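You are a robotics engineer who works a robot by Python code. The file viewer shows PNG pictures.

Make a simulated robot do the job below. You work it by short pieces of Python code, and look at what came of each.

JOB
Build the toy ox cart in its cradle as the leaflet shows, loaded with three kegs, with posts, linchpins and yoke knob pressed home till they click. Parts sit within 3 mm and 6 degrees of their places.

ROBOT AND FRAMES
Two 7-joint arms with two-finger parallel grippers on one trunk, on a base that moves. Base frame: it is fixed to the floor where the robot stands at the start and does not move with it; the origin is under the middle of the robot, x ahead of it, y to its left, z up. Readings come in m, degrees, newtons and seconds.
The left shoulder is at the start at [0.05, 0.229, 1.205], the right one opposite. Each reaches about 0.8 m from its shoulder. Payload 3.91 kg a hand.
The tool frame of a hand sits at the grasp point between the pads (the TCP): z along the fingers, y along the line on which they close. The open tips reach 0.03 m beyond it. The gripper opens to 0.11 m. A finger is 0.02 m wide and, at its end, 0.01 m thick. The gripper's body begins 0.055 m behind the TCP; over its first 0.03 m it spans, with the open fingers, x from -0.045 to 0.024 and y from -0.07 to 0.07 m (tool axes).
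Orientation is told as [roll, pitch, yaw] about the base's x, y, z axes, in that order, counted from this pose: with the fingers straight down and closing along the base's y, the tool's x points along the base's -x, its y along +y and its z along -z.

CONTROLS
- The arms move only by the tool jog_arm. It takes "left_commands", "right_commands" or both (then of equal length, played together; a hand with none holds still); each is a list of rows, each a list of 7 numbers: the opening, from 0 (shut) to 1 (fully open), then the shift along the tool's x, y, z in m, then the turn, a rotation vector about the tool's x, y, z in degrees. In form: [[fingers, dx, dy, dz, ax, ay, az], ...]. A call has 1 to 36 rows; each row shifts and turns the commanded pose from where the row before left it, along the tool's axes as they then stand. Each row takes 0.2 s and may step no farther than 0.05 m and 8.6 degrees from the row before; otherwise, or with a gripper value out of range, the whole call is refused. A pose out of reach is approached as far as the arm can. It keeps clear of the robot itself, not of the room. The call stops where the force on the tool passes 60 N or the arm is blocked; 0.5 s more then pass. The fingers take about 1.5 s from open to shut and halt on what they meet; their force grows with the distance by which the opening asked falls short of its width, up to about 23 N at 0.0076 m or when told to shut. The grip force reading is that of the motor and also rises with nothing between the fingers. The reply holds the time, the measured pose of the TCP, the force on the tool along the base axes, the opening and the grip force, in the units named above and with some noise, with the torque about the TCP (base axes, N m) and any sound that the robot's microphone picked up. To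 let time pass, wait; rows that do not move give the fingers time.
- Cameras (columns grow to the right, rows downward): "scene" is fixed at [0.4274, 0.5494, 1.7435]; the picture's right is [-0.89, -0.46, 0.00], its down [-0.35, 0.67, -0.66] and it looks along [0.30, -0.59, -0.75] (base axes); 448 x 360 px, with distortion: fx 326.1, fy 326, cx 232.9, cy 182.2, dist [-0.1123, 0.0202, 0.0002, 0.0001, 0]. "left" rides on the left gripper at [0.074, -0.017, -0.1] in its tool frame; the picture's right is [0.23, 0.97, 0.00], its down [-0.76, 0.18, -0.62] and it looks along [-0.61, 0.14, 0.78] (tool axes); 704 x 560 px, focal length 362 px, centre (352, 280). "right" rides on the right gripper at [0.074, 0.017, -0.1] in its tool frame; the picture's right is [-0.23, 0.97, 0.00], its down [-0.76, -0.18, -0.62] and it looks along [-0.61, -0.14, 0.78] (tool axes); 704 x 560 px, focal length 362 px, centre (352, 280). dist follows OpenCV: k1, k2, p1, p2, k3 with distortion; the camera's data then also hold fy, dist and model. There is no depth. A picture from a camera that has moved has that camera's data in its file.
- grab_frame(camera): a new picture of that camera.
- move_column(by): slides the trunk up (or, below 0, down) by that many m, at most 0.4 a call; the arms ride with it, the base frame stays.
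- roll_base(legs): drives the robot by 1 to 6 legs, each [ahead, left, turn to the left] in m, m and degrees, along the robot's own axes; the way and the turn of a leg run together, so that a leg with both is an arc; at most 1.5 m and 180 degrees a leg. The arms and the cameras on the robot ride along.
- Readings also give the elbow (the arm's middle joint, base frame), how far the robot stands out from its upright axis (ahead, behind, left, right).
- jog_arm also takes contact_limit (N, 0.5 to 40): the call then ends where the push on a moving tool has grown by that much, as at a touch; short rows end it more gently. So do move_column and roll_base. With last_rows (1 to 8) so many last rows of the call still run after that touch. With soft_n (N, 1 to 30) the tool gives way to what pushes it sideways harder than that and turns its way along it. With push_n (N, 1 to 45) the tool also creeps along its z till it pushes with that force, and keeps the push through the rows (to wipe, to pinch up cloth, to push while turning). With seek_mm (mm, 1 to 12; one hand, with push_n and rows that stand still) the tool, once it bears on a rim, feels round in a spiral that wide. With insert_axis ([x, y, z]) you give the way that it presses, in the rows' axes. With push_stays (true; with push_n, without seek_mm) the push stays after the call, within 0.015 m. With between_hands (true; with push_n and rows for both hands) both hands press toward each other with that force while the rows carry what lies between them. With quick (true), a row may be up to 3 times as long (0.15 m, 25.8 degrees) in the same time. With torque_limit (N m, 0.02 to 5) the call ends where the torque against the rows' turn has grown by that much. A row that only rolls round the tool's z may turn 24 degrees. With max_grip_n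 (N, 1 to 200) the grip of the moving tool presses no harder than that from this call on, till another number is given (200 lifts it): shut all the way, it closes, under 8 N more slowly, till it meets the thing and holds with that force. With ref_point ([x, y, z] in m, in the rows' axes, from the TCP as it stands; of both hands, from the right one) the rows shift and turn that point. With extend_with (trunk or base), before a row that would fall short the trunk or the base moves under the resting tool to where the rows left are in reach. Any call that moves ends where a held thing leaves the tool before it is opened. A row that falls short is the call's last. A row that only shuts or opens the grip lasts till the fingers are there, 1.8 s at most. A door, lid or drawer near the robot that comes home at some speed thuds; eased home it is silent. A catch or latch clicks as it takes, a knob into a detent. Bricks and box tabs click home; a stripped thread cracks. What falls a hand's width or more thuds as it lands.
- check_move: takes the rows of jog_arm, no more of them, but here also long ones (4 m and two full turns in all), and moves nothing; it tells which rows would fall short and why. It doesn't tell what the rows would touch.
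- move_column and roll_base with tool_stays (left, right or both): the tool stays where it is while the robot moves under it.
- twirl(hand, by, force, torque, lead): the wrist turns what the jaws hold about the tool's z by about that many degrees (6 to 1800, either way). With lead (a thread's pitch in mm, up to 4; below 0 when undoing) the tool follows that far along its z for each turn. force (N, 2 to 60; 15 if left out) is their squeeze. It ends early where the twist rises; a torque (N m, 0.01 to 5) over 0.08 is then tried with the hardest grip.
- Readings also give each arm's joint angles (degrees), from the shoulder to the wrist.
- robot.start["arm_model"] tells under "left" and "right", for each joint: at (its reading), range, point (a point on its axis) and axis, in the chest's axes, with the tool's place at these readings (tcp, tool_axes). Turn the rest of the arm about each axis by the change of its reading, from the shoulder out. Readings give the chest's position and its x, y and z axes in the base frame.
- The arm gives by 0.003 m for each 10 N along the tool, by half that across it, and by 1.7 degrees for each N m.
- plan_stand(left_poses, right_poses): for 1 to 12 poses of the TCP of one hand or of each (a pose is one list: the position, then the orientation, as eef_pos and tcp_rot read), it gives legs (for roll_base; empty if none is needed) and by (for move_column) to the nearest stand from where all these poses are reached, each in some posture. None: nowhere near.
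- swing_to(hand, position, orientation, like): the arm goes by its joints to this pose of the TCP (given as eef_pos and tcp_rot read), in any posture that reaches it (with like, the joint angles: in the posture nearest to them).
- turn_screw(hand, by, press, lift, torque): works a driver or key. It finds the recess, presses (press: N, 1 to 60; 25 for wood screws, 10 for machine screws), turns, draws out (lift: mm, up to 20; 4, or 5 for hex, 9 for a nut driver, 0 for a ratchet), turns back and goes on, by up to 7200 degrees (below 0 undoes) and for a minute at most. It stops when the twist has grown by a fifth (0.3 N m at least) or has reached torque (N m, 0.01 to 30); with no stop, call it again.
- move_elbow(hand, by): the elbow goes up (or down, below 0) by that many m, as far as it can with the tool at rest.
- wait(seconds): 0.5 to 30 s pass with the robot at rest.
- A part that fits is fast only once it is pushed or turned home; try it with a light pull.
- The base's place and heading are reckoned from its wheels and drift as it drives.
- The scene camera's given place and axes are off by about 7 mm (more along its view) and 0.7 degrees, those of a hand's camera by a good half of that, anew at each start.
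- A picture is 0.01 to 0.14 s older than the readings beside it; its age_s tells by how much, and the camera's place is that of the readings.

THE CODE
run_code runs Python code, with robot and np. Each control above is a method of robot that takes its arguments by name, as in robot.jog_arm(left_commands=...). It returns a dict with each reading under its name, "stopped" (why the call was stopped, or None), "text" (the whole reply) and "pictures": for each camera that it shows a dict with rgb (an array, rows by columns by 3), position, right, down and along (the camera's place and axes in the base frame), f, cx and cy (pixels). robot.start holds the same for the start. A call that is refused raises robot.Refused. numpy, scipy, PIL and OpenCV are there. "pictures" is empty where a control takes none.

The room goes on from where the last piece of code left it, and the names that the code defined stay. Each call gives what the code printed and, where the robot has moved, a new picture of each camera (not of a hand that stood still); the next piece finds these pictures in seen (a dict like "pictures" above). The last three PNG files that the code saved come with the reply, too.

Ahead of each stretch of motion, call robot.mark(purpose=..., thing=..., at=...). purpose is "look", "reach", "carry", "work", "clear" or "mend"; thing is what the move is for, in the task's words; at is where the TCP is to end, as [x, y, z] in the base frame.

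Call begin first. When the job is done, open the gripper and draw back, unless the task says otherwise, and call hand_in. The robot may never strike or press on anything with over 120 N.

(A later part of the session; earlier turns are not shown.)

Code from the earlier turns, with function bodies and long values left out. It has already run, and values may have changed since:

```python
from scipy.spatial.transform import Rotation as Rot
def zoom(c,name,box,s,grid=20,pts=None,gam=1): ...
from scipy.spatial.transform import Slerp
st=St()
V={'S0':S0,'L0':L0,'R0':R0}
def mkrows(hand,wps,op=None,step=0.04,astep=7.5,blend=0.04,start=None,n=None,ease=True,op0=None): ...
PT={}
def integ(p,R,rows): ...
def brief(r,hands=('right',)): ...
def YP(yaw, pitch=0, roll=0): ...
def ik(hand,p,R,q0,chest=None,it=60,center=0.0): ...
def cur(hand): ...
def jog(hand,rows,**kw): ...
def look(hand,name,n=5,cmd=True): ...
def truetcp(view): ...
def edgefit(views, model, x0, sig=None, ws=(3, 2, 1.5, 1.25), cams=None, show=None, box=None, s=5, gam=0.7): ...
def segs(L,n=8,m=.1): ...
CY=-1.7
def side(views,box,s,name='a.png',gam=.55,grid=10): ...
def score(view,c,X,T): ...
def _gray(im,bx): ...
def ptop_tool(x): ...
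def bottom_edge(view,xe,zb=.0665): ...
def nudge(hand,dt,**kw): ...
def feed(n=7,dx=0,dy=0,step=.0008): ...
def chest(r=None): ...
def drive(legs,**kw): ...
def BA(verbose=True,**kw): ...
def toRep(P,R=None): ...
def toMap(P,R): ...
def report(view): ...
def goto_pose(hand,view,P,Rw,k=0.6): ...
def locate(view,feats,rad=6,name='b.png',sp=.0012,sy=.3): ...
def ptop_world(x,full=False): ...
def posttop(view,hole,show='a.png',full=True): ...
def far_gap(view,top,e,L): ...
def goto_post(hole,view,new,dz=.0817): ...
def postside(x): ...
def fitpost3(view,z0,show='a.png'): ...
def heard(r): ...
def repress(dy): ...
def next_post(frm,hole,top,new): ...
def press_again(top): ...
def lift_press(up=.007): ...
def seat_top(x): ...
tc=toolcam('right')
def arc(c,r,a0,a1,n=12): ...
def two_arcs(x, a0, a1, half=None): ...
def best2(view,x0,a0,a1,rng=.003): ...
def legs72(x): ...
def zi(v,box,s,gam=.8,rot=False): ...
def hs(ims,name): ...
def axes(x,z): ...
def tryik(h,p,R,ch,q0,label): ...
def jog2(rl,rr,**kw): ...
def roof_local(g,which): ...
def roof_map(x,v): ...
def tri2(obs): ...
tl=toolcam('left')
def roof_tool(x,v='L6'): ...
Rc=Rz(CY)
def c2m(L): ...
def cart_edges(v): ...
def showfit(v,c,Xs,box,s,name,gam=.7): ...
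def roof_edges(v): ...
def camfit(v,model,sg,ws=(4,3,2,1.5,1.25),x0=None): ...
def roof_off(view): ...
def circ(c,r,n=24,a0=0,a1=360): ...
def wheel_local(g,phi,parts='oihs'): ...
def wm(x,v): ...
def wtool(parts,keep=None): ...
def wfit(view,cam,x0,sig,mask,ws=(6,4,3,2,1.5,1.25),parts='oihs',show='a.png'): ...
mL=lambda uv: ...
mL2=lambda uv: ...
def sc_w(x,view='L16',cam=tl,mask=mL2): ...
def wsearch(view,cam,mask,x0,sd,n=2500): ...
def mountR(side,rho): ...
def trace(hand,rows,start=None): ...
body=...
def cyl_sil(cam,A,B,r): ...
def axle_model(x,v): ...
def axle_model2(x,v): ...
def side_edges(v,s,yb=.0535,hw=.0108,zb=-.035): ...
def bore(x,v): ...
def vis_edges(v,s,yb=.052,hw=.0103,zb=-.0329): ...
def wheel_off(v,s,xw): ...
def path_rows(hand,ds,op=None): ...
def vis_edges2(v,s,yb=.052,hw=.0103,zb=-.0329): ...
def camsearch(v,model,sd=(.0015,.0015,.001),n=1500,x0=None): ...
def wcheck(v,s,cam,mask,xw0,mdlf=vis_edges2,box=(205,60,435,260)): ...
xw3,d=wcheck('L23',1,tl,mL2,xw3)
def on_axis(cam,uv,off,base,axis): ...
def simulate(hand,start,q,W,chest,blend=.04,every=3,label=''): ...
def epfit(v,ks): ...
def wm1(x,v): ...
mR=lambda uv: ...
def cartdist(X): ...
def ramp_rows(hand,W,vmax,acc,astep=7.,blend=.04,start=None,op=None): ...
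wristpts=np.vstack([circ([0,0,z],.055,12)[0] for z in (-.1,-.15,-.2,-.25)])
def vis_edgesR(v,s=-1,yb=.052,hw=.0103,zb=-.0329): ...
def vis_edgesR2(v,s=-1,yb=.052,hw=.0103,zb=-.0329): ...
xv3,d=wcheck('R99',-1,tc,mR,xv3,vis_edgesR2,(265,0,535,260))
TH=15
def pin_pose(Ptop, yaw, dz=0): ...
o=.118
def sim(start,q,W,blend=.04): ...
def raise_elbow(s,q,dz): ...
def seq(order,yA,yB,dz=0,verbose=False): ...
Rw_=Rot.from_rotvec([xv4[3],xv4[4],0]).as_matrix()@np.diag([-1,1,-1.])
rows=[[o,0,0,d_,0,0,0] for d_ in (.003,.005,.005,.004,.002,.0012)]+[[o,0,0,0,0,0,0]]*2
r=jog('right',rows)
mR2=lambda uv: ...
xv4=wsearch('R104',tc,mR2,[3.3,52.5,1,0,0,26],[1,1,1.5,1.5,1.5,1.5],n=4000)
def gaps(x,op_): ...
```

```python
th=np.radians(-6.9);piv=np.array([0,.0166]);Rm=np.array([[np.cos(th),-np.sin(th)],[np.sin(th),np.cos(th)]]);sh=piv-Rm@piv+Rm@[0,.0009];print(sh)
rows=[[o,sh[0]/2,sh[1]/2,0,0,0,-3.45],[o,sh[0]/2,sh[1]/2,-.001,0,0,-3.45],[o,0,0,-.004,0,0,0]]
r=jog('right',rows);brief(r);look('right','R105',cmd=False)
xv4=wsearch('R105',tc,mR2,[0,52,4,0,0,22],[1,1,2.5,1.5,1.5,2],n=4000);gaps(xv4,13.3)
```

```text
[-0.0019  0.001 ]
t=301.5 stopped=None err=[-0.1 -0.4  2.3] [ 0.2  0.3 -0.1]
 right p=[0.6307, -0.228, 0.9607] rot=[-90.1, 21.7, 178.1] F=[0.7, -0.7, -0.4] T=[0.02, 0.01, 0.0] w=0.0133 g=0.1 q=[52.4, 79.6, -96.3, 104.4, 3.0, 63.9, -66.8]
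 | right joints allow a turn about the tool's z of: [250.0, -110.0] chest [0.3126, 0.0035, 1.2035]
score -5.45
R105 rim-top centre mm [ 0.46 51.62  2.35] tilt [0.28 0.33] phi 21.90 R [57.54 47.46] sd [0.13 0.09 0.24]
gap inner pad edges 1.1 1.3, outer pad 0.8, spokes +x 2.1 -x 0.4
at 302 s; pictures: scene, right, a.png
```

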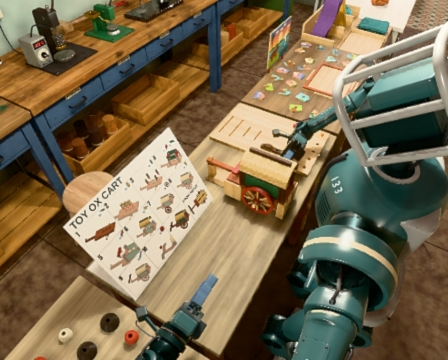

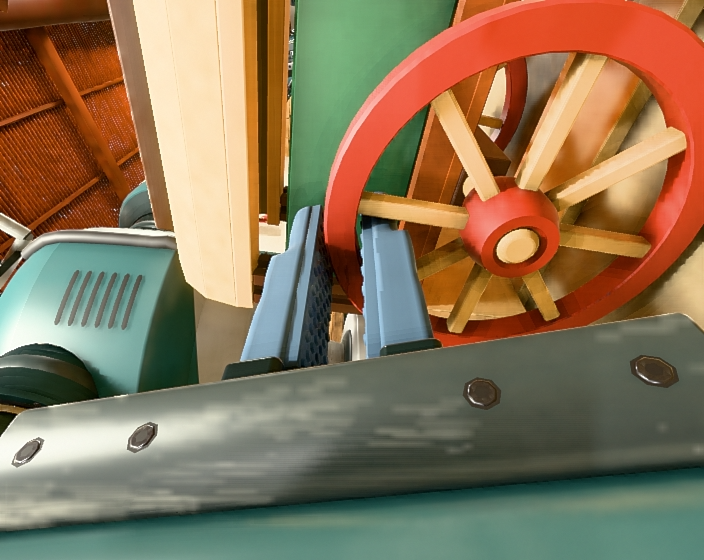

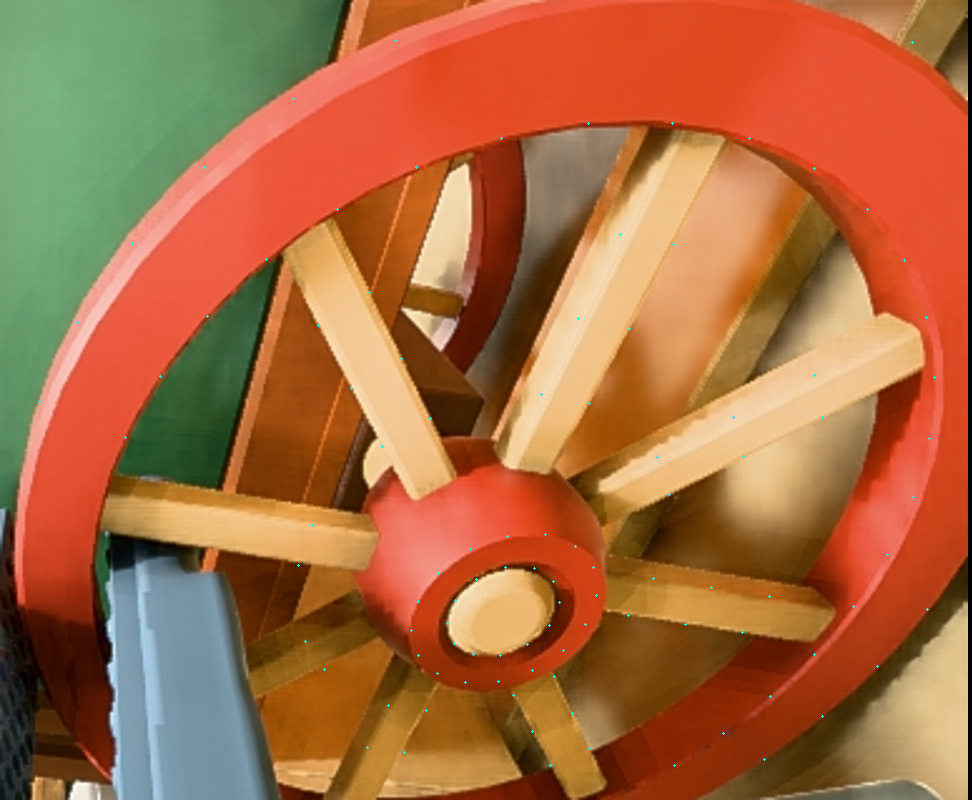

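```python
r=jog('right',[[o,.0007,0,-.003,0,0,0],[o,0,0,-.006,0,0,0],[o,0,0,-.006,0,0,0]]);brief(r);look('right','R106',cmd=False)
xv4=wsearch('R106',tc,mR2,[0,52,13,0,0,22],[1,1,4,1.5,1.5,1.5],n=5000);gaps(xv4,13.3)
```

```text
t=302.5 stopped=None err=[1.7 0.2 1.1] [ 0.2  0.3 -0.2]
 right p=[0.6311, -0.244, 0.9605] rot=[-90.1, 21.7, 178.1] F=[-0.9, -0.9, 0.6] T=[-0.01, 0.0, 0.0] w=0.0133 g=0.0 q=[52.3, 80.5, -96.0, 102.5, 2.8, 66.7, -66.4]
 | right joints allow a turn about the tool's z of: [250.0, -110.0] chest [0.3127, 0.0034, 1.2035]
score -5.82
R106 rim-top centre mm [-1.35 51.83 18.64] tilt [-0.55  0.47] phi 22.00 R [57.46 47.55] sd [0.13 0.08 0.24]
gap inner pad edges 1.2 0.6, outer pad 1.0, spokes +x 0.3 -x 2.3
at 302 s; pictures: scene, right, a.png
```

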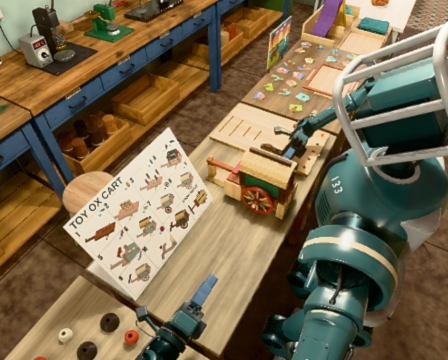

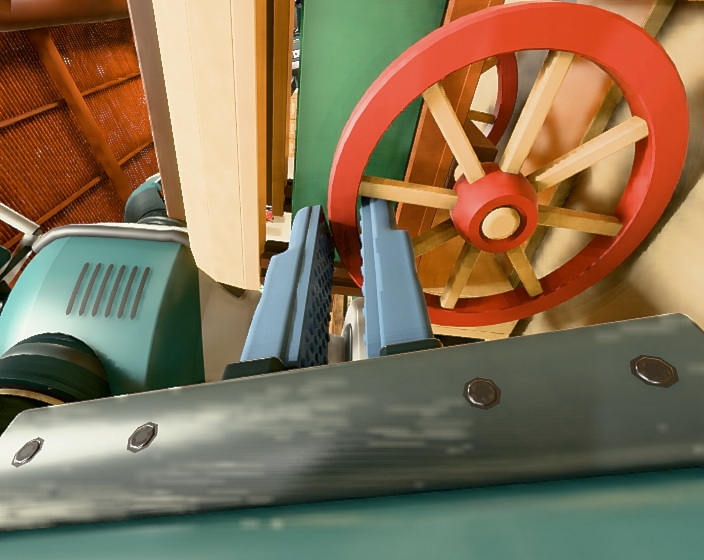

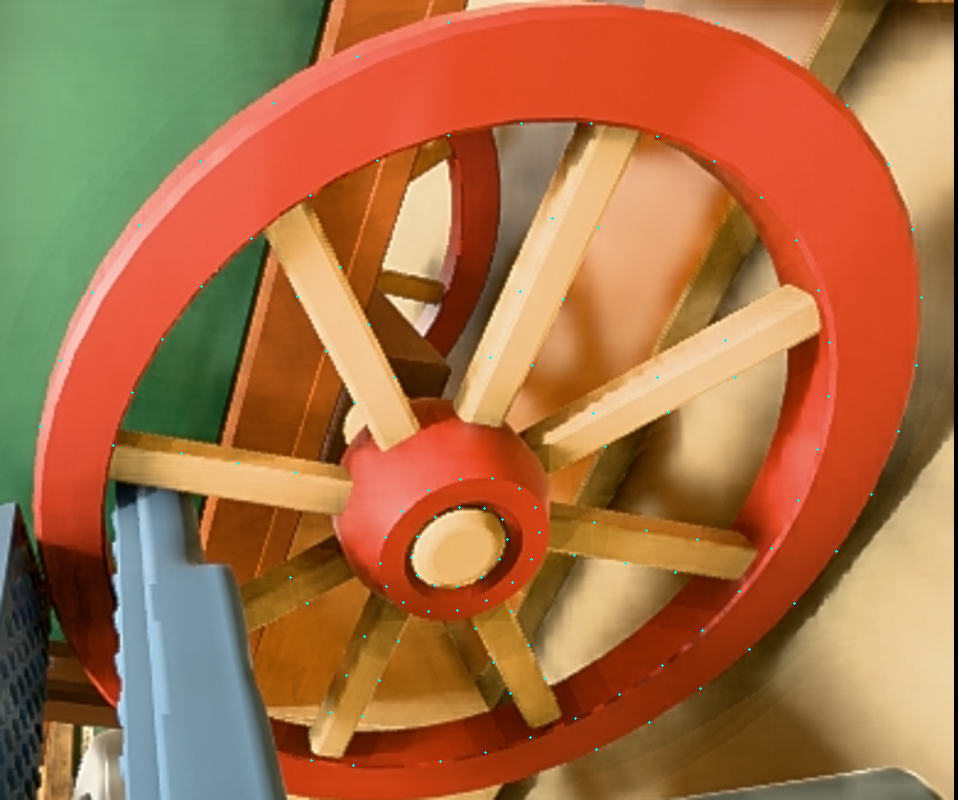

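```python
r=jog('right',[[o,-.0009,0,0,0,0,0],[0,0,0,0,0,0,0]],max_grip_n=4);brief(r)
c0=st.cmd['right'];rows=path_rows('right',[Rc@[0,.003,0]]*5+[Rc@[0,.0012,0]]*3+[[0,0,0]]*3);r=jog('right',rows);st.cmd['right']=integ(*c0,rows);brief(r);look('right','R107',cmd=False)
xv4=wsearch('R107',tc,mR2,[0,52,18,0,0,22],[1,1,2,1.5,1.5,1.5],n=3000);gaps(xv4,13.3);side(['R102','R107'],(460,165,560,270),7,'b.png',gam=.8)
```

```text
t=303.3 stopped=None err=[-0.4  0.   0.8] [0.3 0.2 0. ]
 right p=[0.6298, -0.2436, 0.961] rot=[-90.3, 21.7, 178.2] F=[-0.9, -1.0, 0.6] T=[0.05, 0.04, 0.01] w=0.0108 g=3.1 q=[52.1, 80.5, -96.1, 102.4, 2.8, 67.0, -66.6]
 | right joints allow a turn about the tool's z of: [250.0, -110.0] chest [0.3126, 0.0035, 1.2035]
t=305.6 stopped=None err=[-0.2 -0.6  1.4] [0.3 0.3 0. ]
 right p=[0.6316, -0.2248, 0.961] rot=[-90.3, 21.7, 178.2] F=[-2.2, -0.8, 1.9] T=[0.02, 0.06, 0.05] w=0.0109 g=3.0 q=[54.4, 79.1, -98.8, 104.5, 3.6, 63.6, -67.5]
 | left_mean force: [0.02, 0.06, -0.2]
 | right_mean force: [-1.23, -0.92, 1.9]
 | right joints allow a turn about the tool's z of: [250.0, -110.0] chest [0.3135, 0.0039, 1.2042]
score -5.65
R107 rim-top centre mm [ 0.76 51.84 17.46] tilt [-2.56 -1.88] phi 22.68 R [57.48 47.54] sd [0.13 0.09 0.26]
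gap inner pad edges 0.8 1.1, outer pad 1.0, spokes +x 2.0 -x 0.7
at 306 s; pictures: scene, right, a.png, b.png
```

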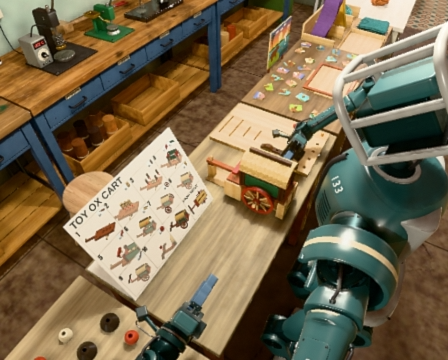

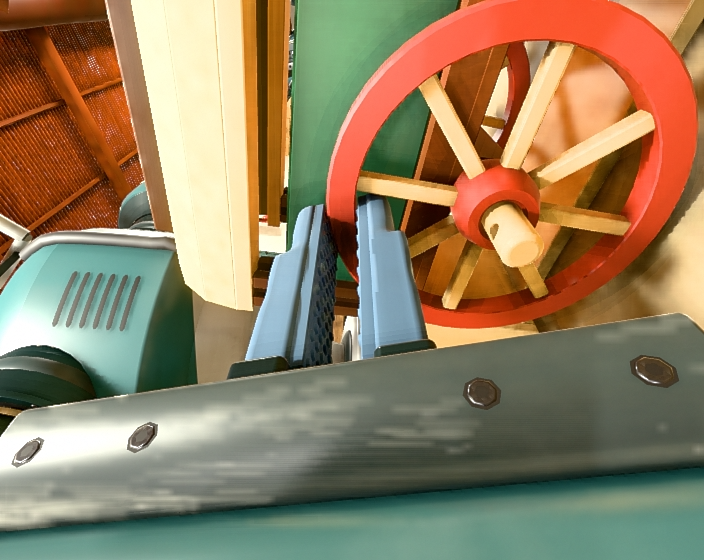

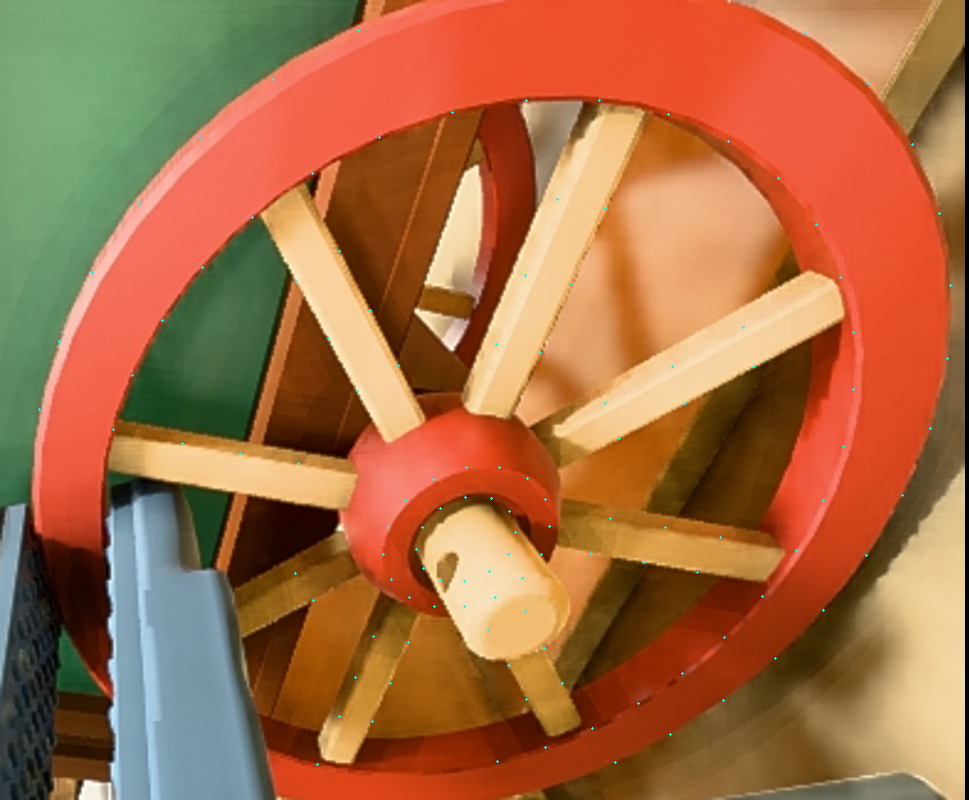

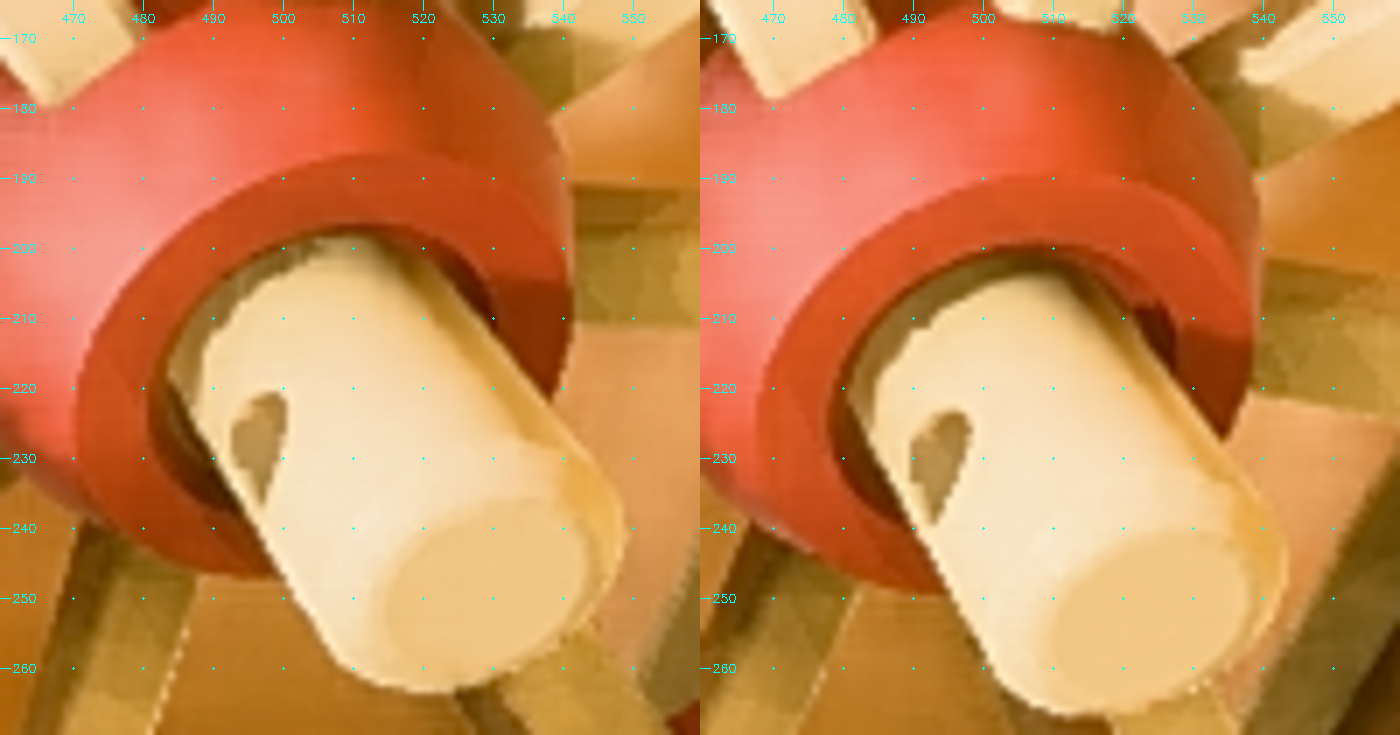

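```python
robot.mark(purpose='clear',thing='wheel',at=[.631,-.25,.961])
r=jog('right',[[.124,0,0,-.0012,0,0,0],[.124,0,0,0,0,0,0]],max_grip_n=200);brief(r);look('right','R108',cmd=False)
xv4=wsearch('R108',tc,mR2,[0,52,19,-1,-1,22],[1,1,2,1.5,1.5,1.5],n=3000);gaps(xv4,r['right_gripper_width']*1e3)
```

```text
t=306.3 stopped=None err=[-0.2  0.   1.5] [ 0.4  0.2 -0.1]
 right p=[0.6301, -0.2264, 0.9602] rot=[-90.3, 21.7, 178.2] F=[0.1, 0.2, 0.3] T=[0.0, 0.0, 0.03] w=0.0141 g=0.1 q=[54.4, 79.2, -98.7, 104.3, 3.6, 63.8, -67.4]
 | right joints allow a turn about the tool's z of: [250.0, -110.0] chest [0.3137, 0.004, 1.2042]
score -5.42
R108 rim-top centre mm [-0.15 52.12 18.5 ] tilt [-0.12 -0.57] phi 22.17 R [57.47 47.53] sd [0.12 0.09 0.25]
gap inner pad edges 1.1 1.0, outer pad 1.7, spokes +x 1.4 -x 1.2
at 306 s; pictures: scene, right, a.png
```

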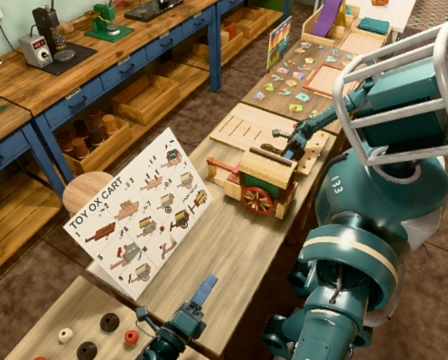

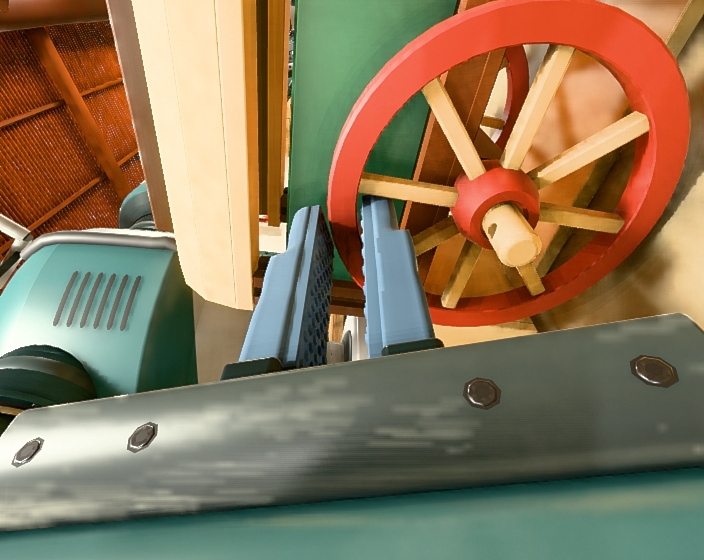

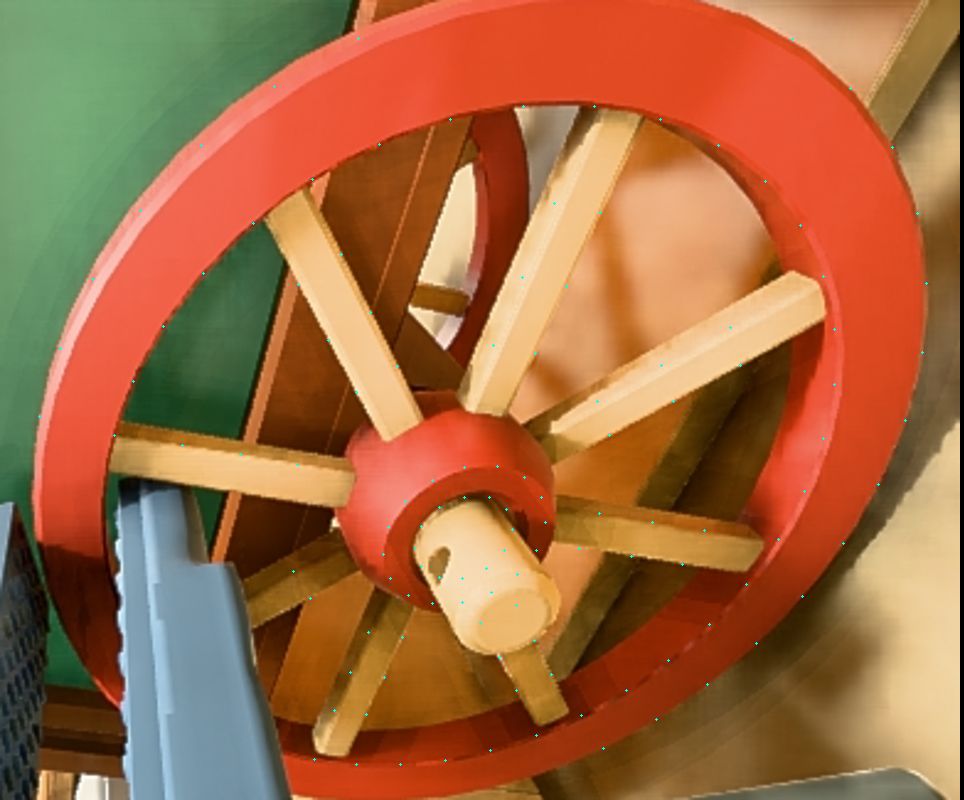

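```python
base=np.array([xv4[0],xv4[1],0]);print('end',on_axis(tc,(523.5,246),np.zeros(3),base,np.array([0,0,1.])),'hub face',xv4[2]-.008)
r=jog('right',[[.124,0,.0002,-.003,0,0,0],[.124,0,0,-.006,0,0,0],[.124,0,0,-.008,0,0,0]]);brief(r);look('right','R109',cmd=False)
xv4=wsearch('R109',tc,mR2,[0,52,35,0,0,22],[1,1,3,1.5,1.5,1.5],n=3000);zoom(V['R109'],'b.png',(440,150,540,250),8,10)
```

```text
end (np.float64(-0.005088532665086288), array([-3.3,  2.1])) hub face 0.010501965741596581
t=307.3 stopped=None err=[-0.6 -0.3  2.5] [ 0.3  0.2 -0.1]
 right p=[0.6306, -0.2439, 0.9604] rot=[-90.3, 21.7, 178.2] F=[-0.7, -0.4, -1.0] T=[0.0, 0.02, -0.03] w=0.0141 g=0.0 q=[54.1, 80.4, -98.5, 102.4, 3.3, 66.9, -67.2]
 | right joints allow a turn about the tool's z of: [250.0, -110.0] chest [0.3137, 0.0039, 1.2042]
score -5.87
R109 rim-top centre mm [ 0.23 52.14 35.3 ] tilt [-0.1  -0.39] phi 21.79 R [57.46 47.54] sd [0.13 0.09 0.27]
at 307 s; pictures: scene, right, a.png, b.png
```

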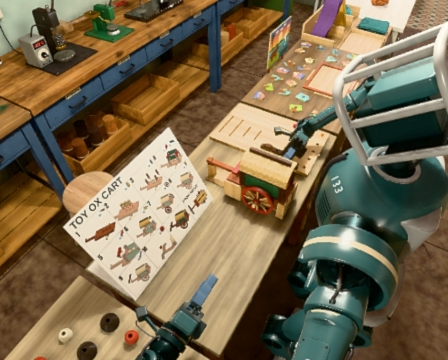

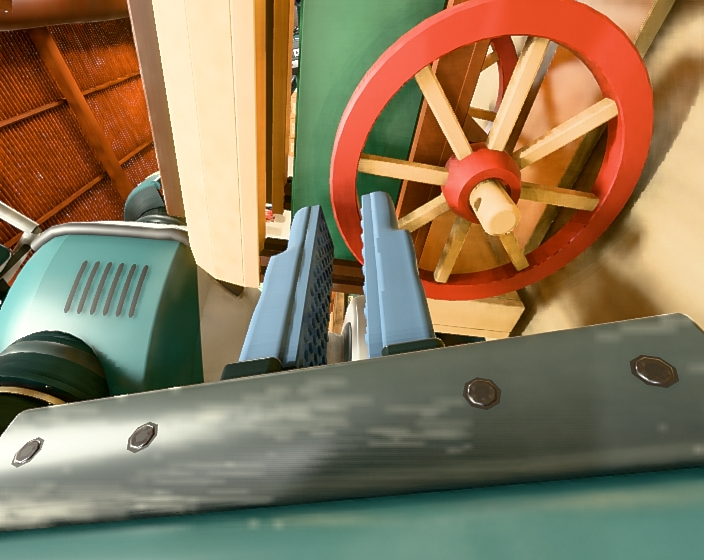

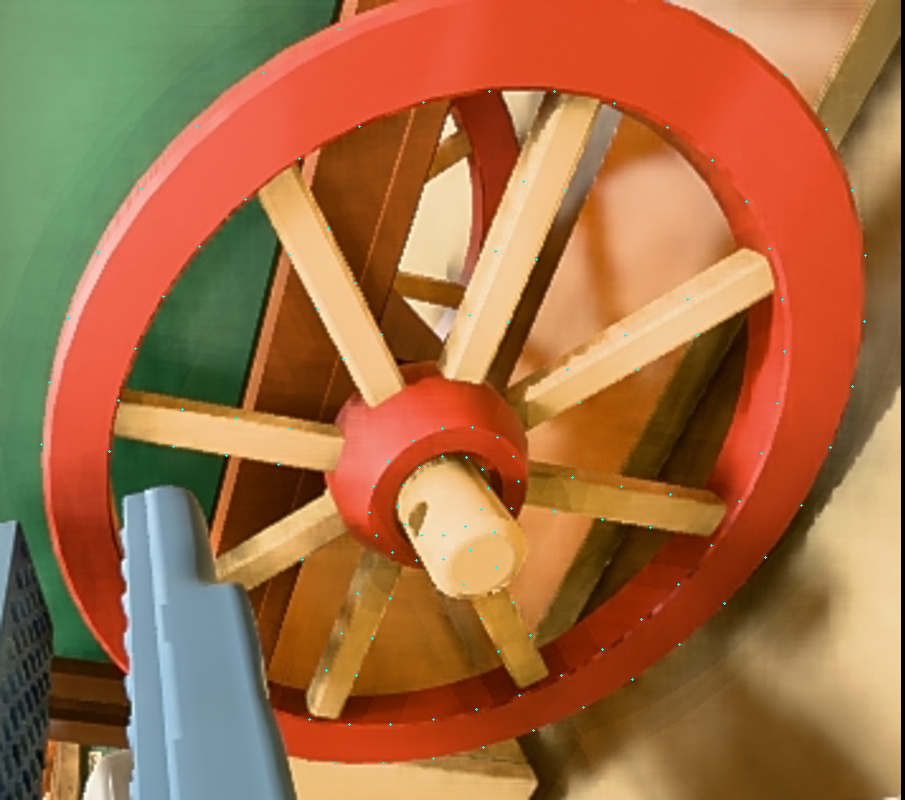

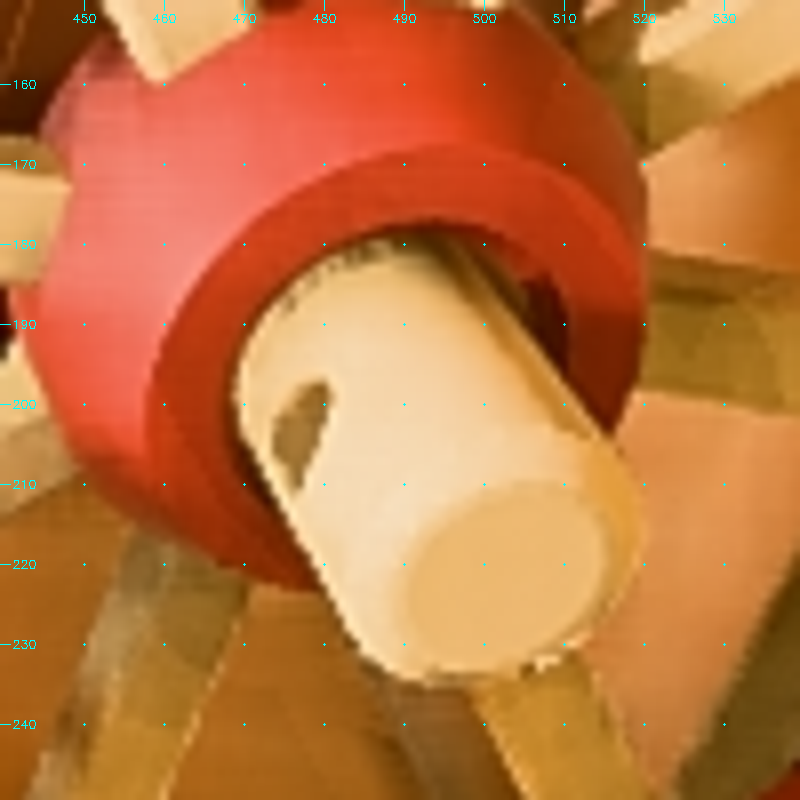

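```python
def axfit(view,cam,xw_,rho,sgn,z0,show):
    # axle end face, chamfer edge and pin hole, in the tool frame
    up=np.array([np.sin(np.radians(rho)),sgn*np.cos(np.radians(rho)),0]);sd_=np.cross(up,[0,0,1.]);Rw_=Rot.from_rotvec([xw_[3],xw_[4],0]).as_matrix()
    def mdl(x,v):
        c_=np.array([x[0],x[1],0]);A=circ(c_+[0,0,x[2]],x[3],16);t=np.linspace(0,2*np.pi,12,endpoint=False);rh=.00235
        H=c_+np.outer(rh*np.cos(t),sd_)+np.outer(np.sqrt(.006**2-(rh*np.cos(t))**2),up)+np.outer(x[2]+x[4]+rh*np.sin(t),[0,0,1.]);TH_=np.roll(H,-1,0)-np.roll(H,1,0);TH_/=np.linalg.norm(TH_,axis=1)[:,None]
        S=segs(cyl_sil(cam,c_+[0,0,x[2]+.003],c_+[0,0,x[2]+.012],.00595),6,.1)
        return np.vstack([A[0],H,S[0]]),np.vstack([A[1],TH_,S[1]])
    c0=xw_[:3]+Rw_@[0,0,-.008]+up*.00045
    b=max((score(view,cam,*mdl([c0[0],c0[1],z,.0045,.0102],0)),z) for z in np.arange(z0-.004,z0+.004,.0002))
    x,sd=edgefit([view],mdl,[c0[0],c0[1],b[1],.0045,.0102],[.0003,.0003,.002,.0003,.0007],ws=(1.5,1.25),cams={view:cam},show=show,gam=1)
    print(view,'axle offset',((x[:2]-c0[:2])*1e3).round(2),'stands out %.2f'%((c0[2]-x[2])*1e3),'hole to hub %.2f'%((c0[2]-x[2]-x[4])*1e3),'r %.2f end-hole %.2f'%(x[3]*1e3,x[4]*1e3),(sd*1e3).round(2))
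axfit('R109',tc,xv4,21.7,-1,xv4[2]-.025,'a.png')
x_=wfit('R102',tc,xv3,[.003,.003,.003,.1,.1,1,3,.0001,.0001],mR,ws=(2,1.5,1.25),show=None);axfit('R102',tc,x_,15.1,-1,x_[2]-.025,'b.png')
x_=wfit('L25',tl,xw3,[.003,.003,.003,.1,.1,1,3,.0001,.0001],mL2,ws=(2,1.5,1.25),show=None);axfit('L25',tl,x_,20.1,1,x_[2]-.025,'c.png')
```

```text
R109 axle offset [ 0.   -0.09] stands out 18.29 hole to hub 8.06 r 4.36 end-hole 10.24 [0.25 0.13 0.49 0.17 0.38]
R102 rim-top centre mm [ 2.17 52.05 16.87] tilt [0.12 0.01] phi 29.85 R [57.45 47.54] sd [0.12 0.09 0.24]
R102 axle offset [0.1  0.45] stands out 18.85 hole to hub 8.98 r 4.35 end-hole 9.87 [0.26 0.14 0.36 0.1  0.27]
L25 rim-top centre mm [  1.35 -51.99  19.53] tilt [ 0.42 -0.3 ] phi 20.37 R [57.4  47.56] sd [0.12 0.11 0.28]
L25 axle offset [ 0.05 -0.1 ] stands out 18.60 hole to hub 8.45 r 4.47 end-hole 10.15 [0.25 0.13 0.37 0.11 0.3 ]
at 307 s; pictures: a.png, b.png, c.png
```

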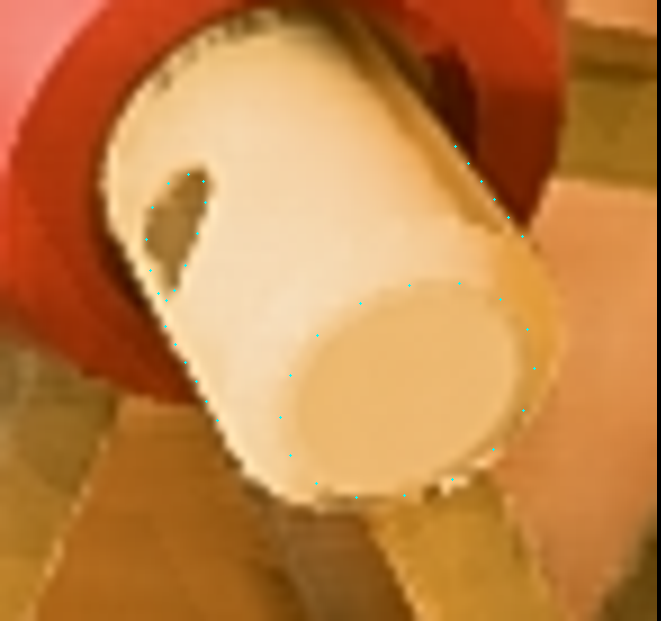

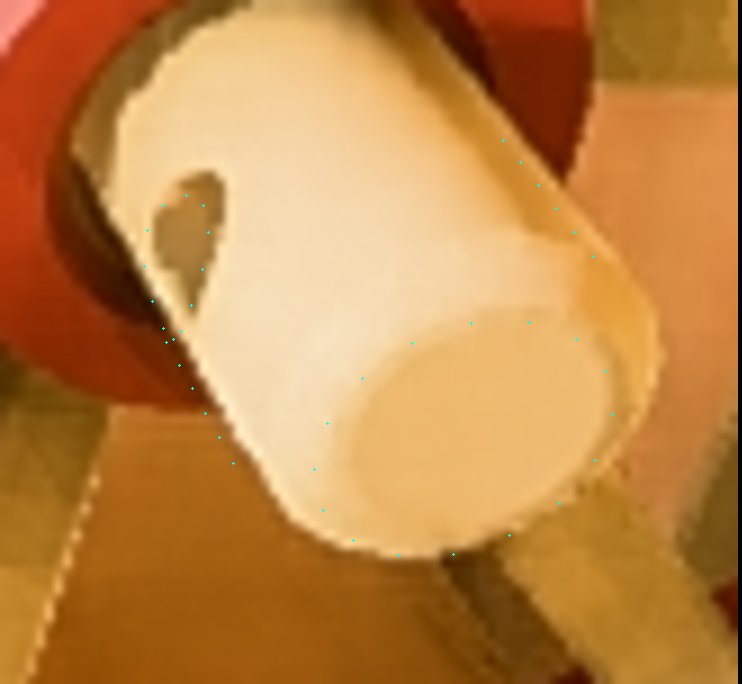

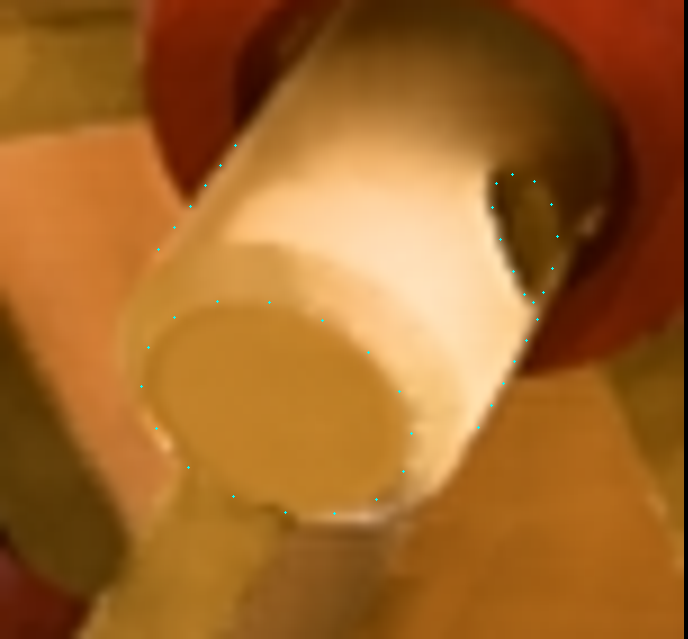

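```python
P,Rw=pin_pose(PT['pin2'],-180,.015);tg,Rt=toRep(P,Rw);tg=tg+[0,-.0005,-.001]
s=cur('right');W=[(s[0]+[0,-.035,.04],s[1]),([tg[0],-.50,1.02],Slerp([0,1],Rot.from_matrix([s[1],Rt]))(.85).as_matrix()),(tg+[0,0,.04],Rt),(tg,Rt)]
rows=[[.124,0,0,-.006,0,0,0]];s1=integ(*s,rows);rows+=mkrows('right',W,start=s1,blend=[.025,.05,.025],op=lambda u:float(np.interp(u,[1,2],[.124,.2])),step=.035);print(len(rows),robot.check_move(right_commands=rows)['text'])
q=np.array(st.last['right_joint angles'])
for i,(p_,R_) in enumerate(trace('right',rows)):
    q,e,pts=ik('right',p_,R_,q);B=np.vstack([body,wristpts])@R_.T+p_
    if i<5 or i==len(rows)-1: print(p_.round(3),'zmin %.3f cart %.3f'%(B[:,2].min(),cartdist(B)),q.round(0))
robot.mark(purpose='reach',thing='linchpin',at=list(tg-[0,0,.015]))
r=jog('right',rows,max_grip_n=200);brief(r);print(heard(r));look('right','R110');zoom(V['R110'],'a.png',(290,130,410,250),7,10)
```

```text
18 every row is in reach
[ 0.629 -0.249  0.959] zmin 0.877 cart 0.074 [ 54.  81. -98. 102.   3.  68. -67.]
[ 0.629 -0.261  0.975] zmin 0.894 cart 0.085 [ 56.  83. -98. 102.   2.  69. -65.]
[ 0.63  -0.285  0.997] zmin 0.919 cart 0.113 [ 59.  88. -96. 103.  -1.  71. -58.]
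[ 0.631 -0.307  1.002] zmin 0.932 cart 0.143 [ 61.  91. -94. 103.  -8.  71. -49.]
[ 0.632 -0.327  1.004] zmin 0.943 cart 0.169 [ 63.  94. -92. 103. -15.  72. -42.]
[ 0.638 -0.548  0.914] zmin 0.960 cart 0.246 [ 62.  86. -80.  87. -91.  87.   1.]
t=311.2 stopped=None err=[-0.2 -1.4  0.3] [ 0.4 -0.3 -0. ]
 right p=[0.6389, -0.5489, 0.9129] rot=[-0.4, -15.0, -179.8] F=[0.0, -0.3, 0.7] T=[0.01, -0.01, -0.01] w=0.0223 g=0.0 q=[56.7, 86.4, -73.6, 87.1, -90.7, 88.1, 0.6]
 | right joints allow a turn about the tool's z of: [170.0, -170.0] chest [0.3133, 0.0033, 1.2009]
at 311 s; pictures: scene, right, a.png
```

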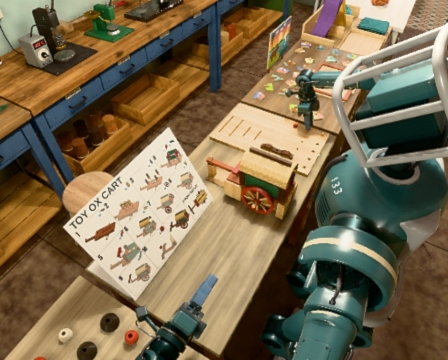

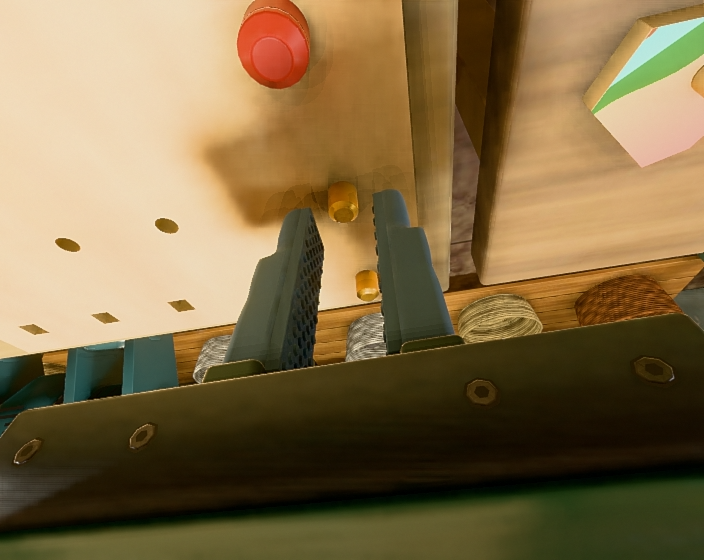

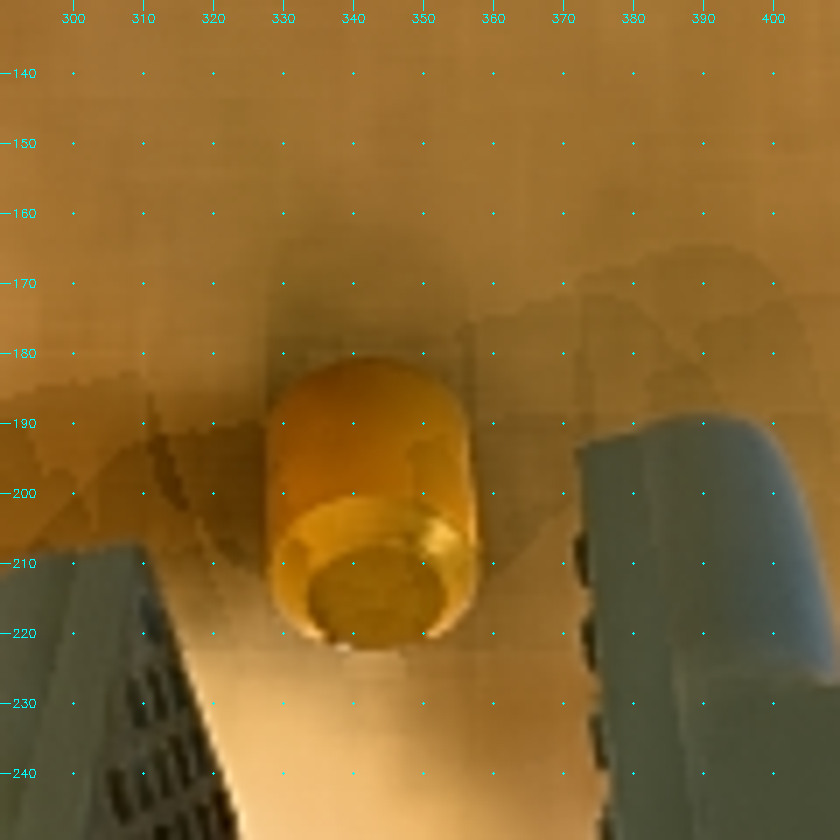

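```python
def frame_of(a):
    a=a/np.linalg.norm(a);e1=np.array([1.,0,0]);e1-=a*(e1@a);e1/=np.linalg.norm(e1);return np.c_[e1,np.cross(a,e1),a]
def pin_model(x,cam,parts='btsc',up0=None):
    # x: head-bottom centre (3), tilt (2), head radius, head height, top radius, shank length, shank radius
    F=Rot.from_rotvec([x[3],x[4],0]).as_matrix()@frame_of(up0);b=x[:3];r_,h_,rt=x[5:8];X=[];T=[]
    o_=(np.array(cam['position'])-b)@F;az=np.degrees(np.arctan2(o_[1],o_[0]))
    def add(a): X.append(a[0]@F.T+b);T.append(a[1]@F.T)
    if 'b' in parts: add(arc(np.zeros(3),r_,az-75,az+75,12))
    if 'B' in parts: add(arc(np.zeros(3),r_,az-70,az-30,5));add(arc(np.zeros(3),r_,az+30,az+70,5))
    if 't' in parts: add(circ([0,0,h_],rt,14))
    if 'c' in parts: add(arc(np.array([0,0,h_-(r_-rt)]),r_,az-65,az+65,8))
    if 's' in parts:
        s_=segs(cyl_sil(cam,b,b+F[:,2]*(h_-.002),r_),5,.1);X.append(s_[0]);T.append(s_[1])
    if 'k' in parts:
        s_=segs(cyl_sil(cam,b-F[:,2]*(x[8]-.0012),b-F[:,2]*.0055,x[9]),6,.05);X.append(s_[0]);T.append(s_[1])
    if 'e' in parts: add(arc(np.array([0,0,-x[8]]),x[10],az-70,az+70,7))
    return np.vstack(X),np.vstack(T)
p0,R0_=truetcp('R110');up0=R0_.T@[0,0,1.];b0=(np.r_[PT['pin2'][:2],.8664]-p0)@R0_;print(b0*1e3,up0)
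def pinfit(view,b0,up0,parts='btsc',g=(.006,.013,.004,.011,.002,.0012),sg=None,rng=.003,show='a.png',cam=None):
    cam=cam or tc;F=frame_of(up0);x0=np.r_[b0,0,0,g];f=lambda x,v=0:pin_model(x,cam,parts,up0)
    if rng:
        b=max((score(view,cam,*f(x0+np.r_[F[:,0]*a+F[:,1]*b_,np.zeros(8)])),a,b_) for a in np.arange(-rng,rng+1e-6,.0003) for b_ in np.arange(-rng,rng+1e-6,.0003));x0[:3]+=F[:,0]*b[1]+F[:,1]*b[2]
    sg=sg or [.001,.001,.0005,.003,.003,.0002,.0006,.0004,.0001,.0001,.0001]
    x,sd=edgefit([view],f,x0,sg,ws=(1.5,1.25,1),cams={view:cam},show=show,gam=.8);print(view,'pin',(x*1e3).round(2),'tilt',np.degrees(x[3:5]).round(2));return x
xp=pinfit('R110',b0,up0);print('map',p0+R0_@xp[:3])
```

```text
[ 2.4973 -1.1192 48.049 ] [-0.2563 -0.0067 -0.9666]
R110 pin [ 4.59 -1.18 47.6   0.13  0.13  6.01 13.49  4.   11.    2.    1.2 ] tilt [0.01 0.01]
map [ 0.6292 -0.5488  0.8663]
at 311 s; pictures: a.png
```

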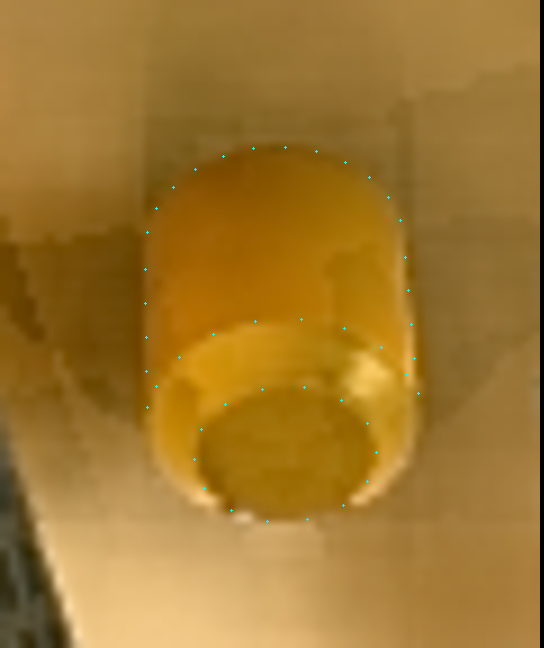

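```python
bd=np.array([-.00035,0,.0346]);dd=xp[:3]-bd;lat=dd-up0*(dd@up0);dn=dd-lat;print(dd*1e3)
rows=[[.2,*map(float,lat+dn*.45),0,0,0],[.17,*map(float,dn*.35),0,0,0],[.17,*map(float,dn*.2),0,0,0],[.17,0,0,0,0,0,0],[0,0,0,0,0,0,0]]
r=jog('right',rows,max_grip_n=200);brief(r);look('right','R111');zoom(V['R111'],'b.png',(290,150,410,270),7,10,gam=.7)
xp=pinfit('R111',bd,up0,'bt',g=(.006,.0136,.004,.011,.002,.0012),rng=.0015)
```

```text
[ 4.9446 -1.1789 13.0022]
t=312.5 stopped=None err=[ 0.9  0.8 -0.5] [ 0.3 -0.3 -0. ]
 right p=[0.6404, -0.5462, 0.8998] rot=[-0.2, -14.9, -179.7] F=[0.1, -1.0, 1.1] T=[-0.05, 0.01, 0.06] w=0.0104 g=23.4 q=[55.5, 85.4, -74.2, 86.4, -91.0, 86.1, 0.8]
 | left_mean force: [0.27, -0.04, 0.02]
 | right_mean force: [-0.17, -0.03, 0.2]
 | right joints allow a turn about the tool's z of: [170.0, -170.0] chest [0.3133, 0.0034, 1.2008]
R111 pin [-0.39 -0.06 34.6  -0.06 -0.11  5.99 13.69  3.79 11.    2.    1.2 ] tilt [-0.   -0.01]
at 313 s; pictures: scene, right, b.png, a.png
```

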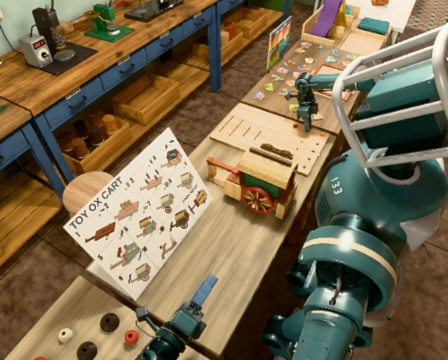

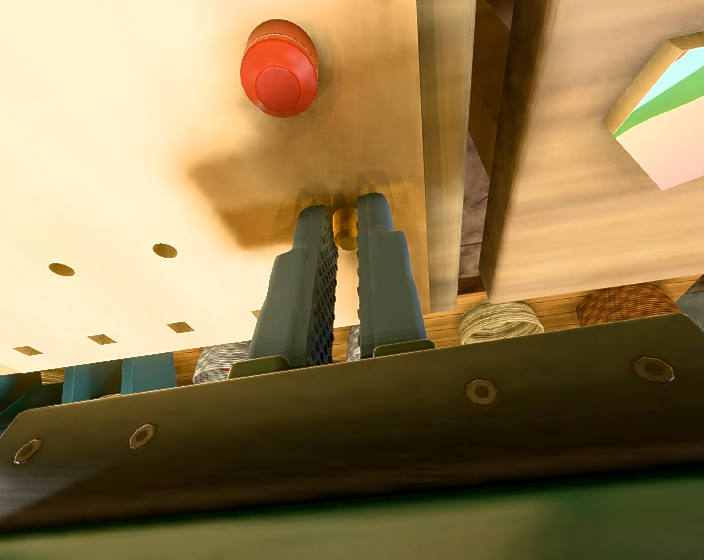

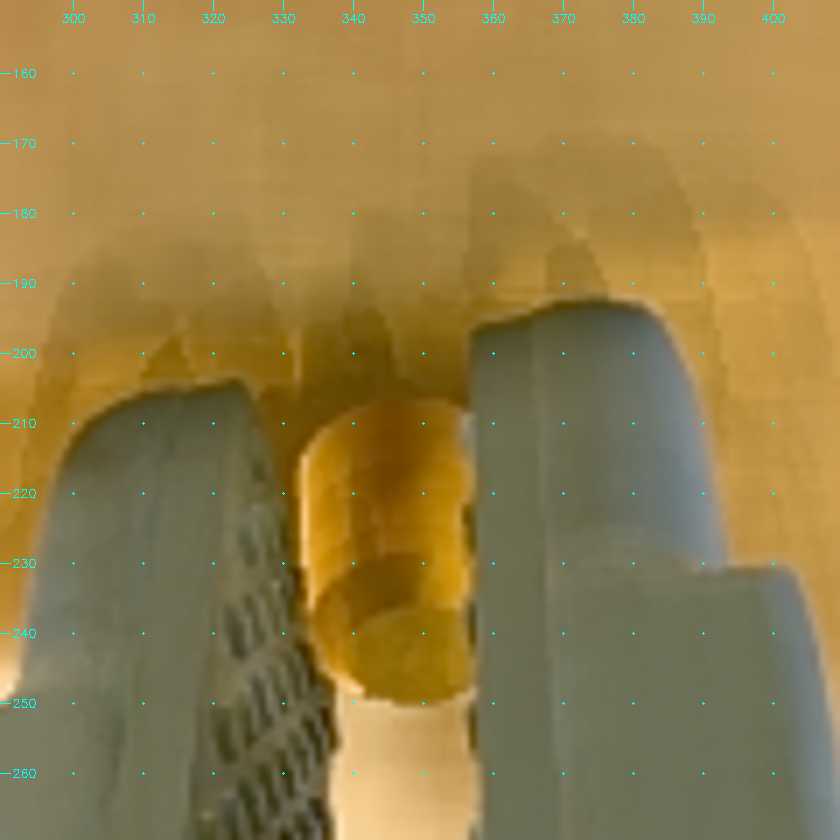

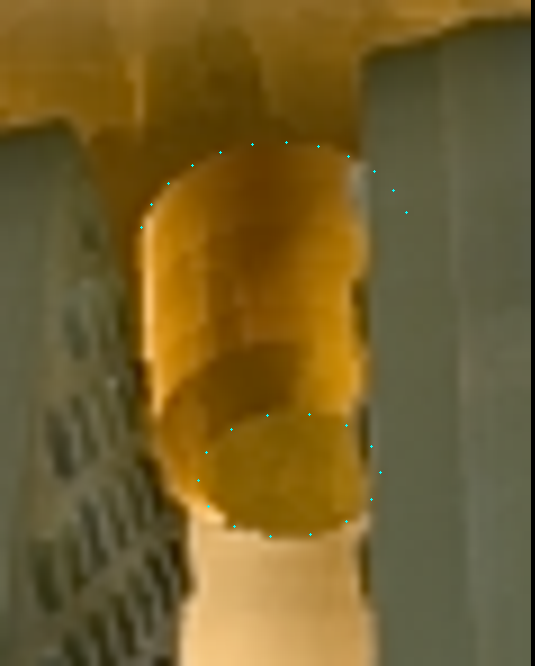

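```python
bh=xp[:3].copy()
def pin_target(hole,yaw,dz,bh):
    Rw=YP(yaw,-TH);return toRep(PT[hole]+[0,0,dz]-Rw@bh,Rw)
tg,Rt=pin_target('axR',90+CY,.020,bh);tg=tg+[.001,-.002,0];print(tg)
p,R=cur('right');pre=path_rows('right',[[0,0,.002],[0,0,.004],[0,0,.005],[0,0,.007]]);s=integ(p,R,pre)
W=[([p[0],p[1],.985],R),(tg+[0,-.025,.025],Rt),(tg,Rt)]
rows=pre+mkrows('right',W,start=s,blend=[.04,.015],step=.03);print(len(rows),robot.check_move(right_commands=rows)['text'])
q=np.array(st.last['right_joint angles']);m=1
for i,(p_,R_) in enumerate(trace('right',rows)): q,e,pts=ik('right',p_,R_,q)
print(q.round(0))
robot.mark(purpose='carry',thing='linchpin',at=list(tg-[0,0,.02]))
r=jog('right',rows);brief(r);print(heard(r));look('right','R112');zoom(V['R112'],'a.png',(290,150,410,290),7,10,gam=.7)
```

```text
[ 0.6481 -0.2348  0.9713]
21 every row is in reach
[ 62.  74. -70. 130. -91.  77. 146.]
t=317.1 stopped=None err=[-0.2  0.4  1.5] [ 0.2 -0.1  0.1]
 right p=[0.6495, -0.2346, 0.972] rot=[-0.1, -15.1, 88.5] F=[0.3, -0.1, 0.2] T=[-0.01, 0.01, 0.01] w=0.0104 g=23.1 q=[60.7, 74.1, -67.9, 130.2, -91.5, 77.6, 145.3]
 | right joints allow a turn about the tool's z of: [20.0, -310.0] chest [0.313, 0.0035, 1.2019]
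at 317 s; pictures: scene, right, a.png
```

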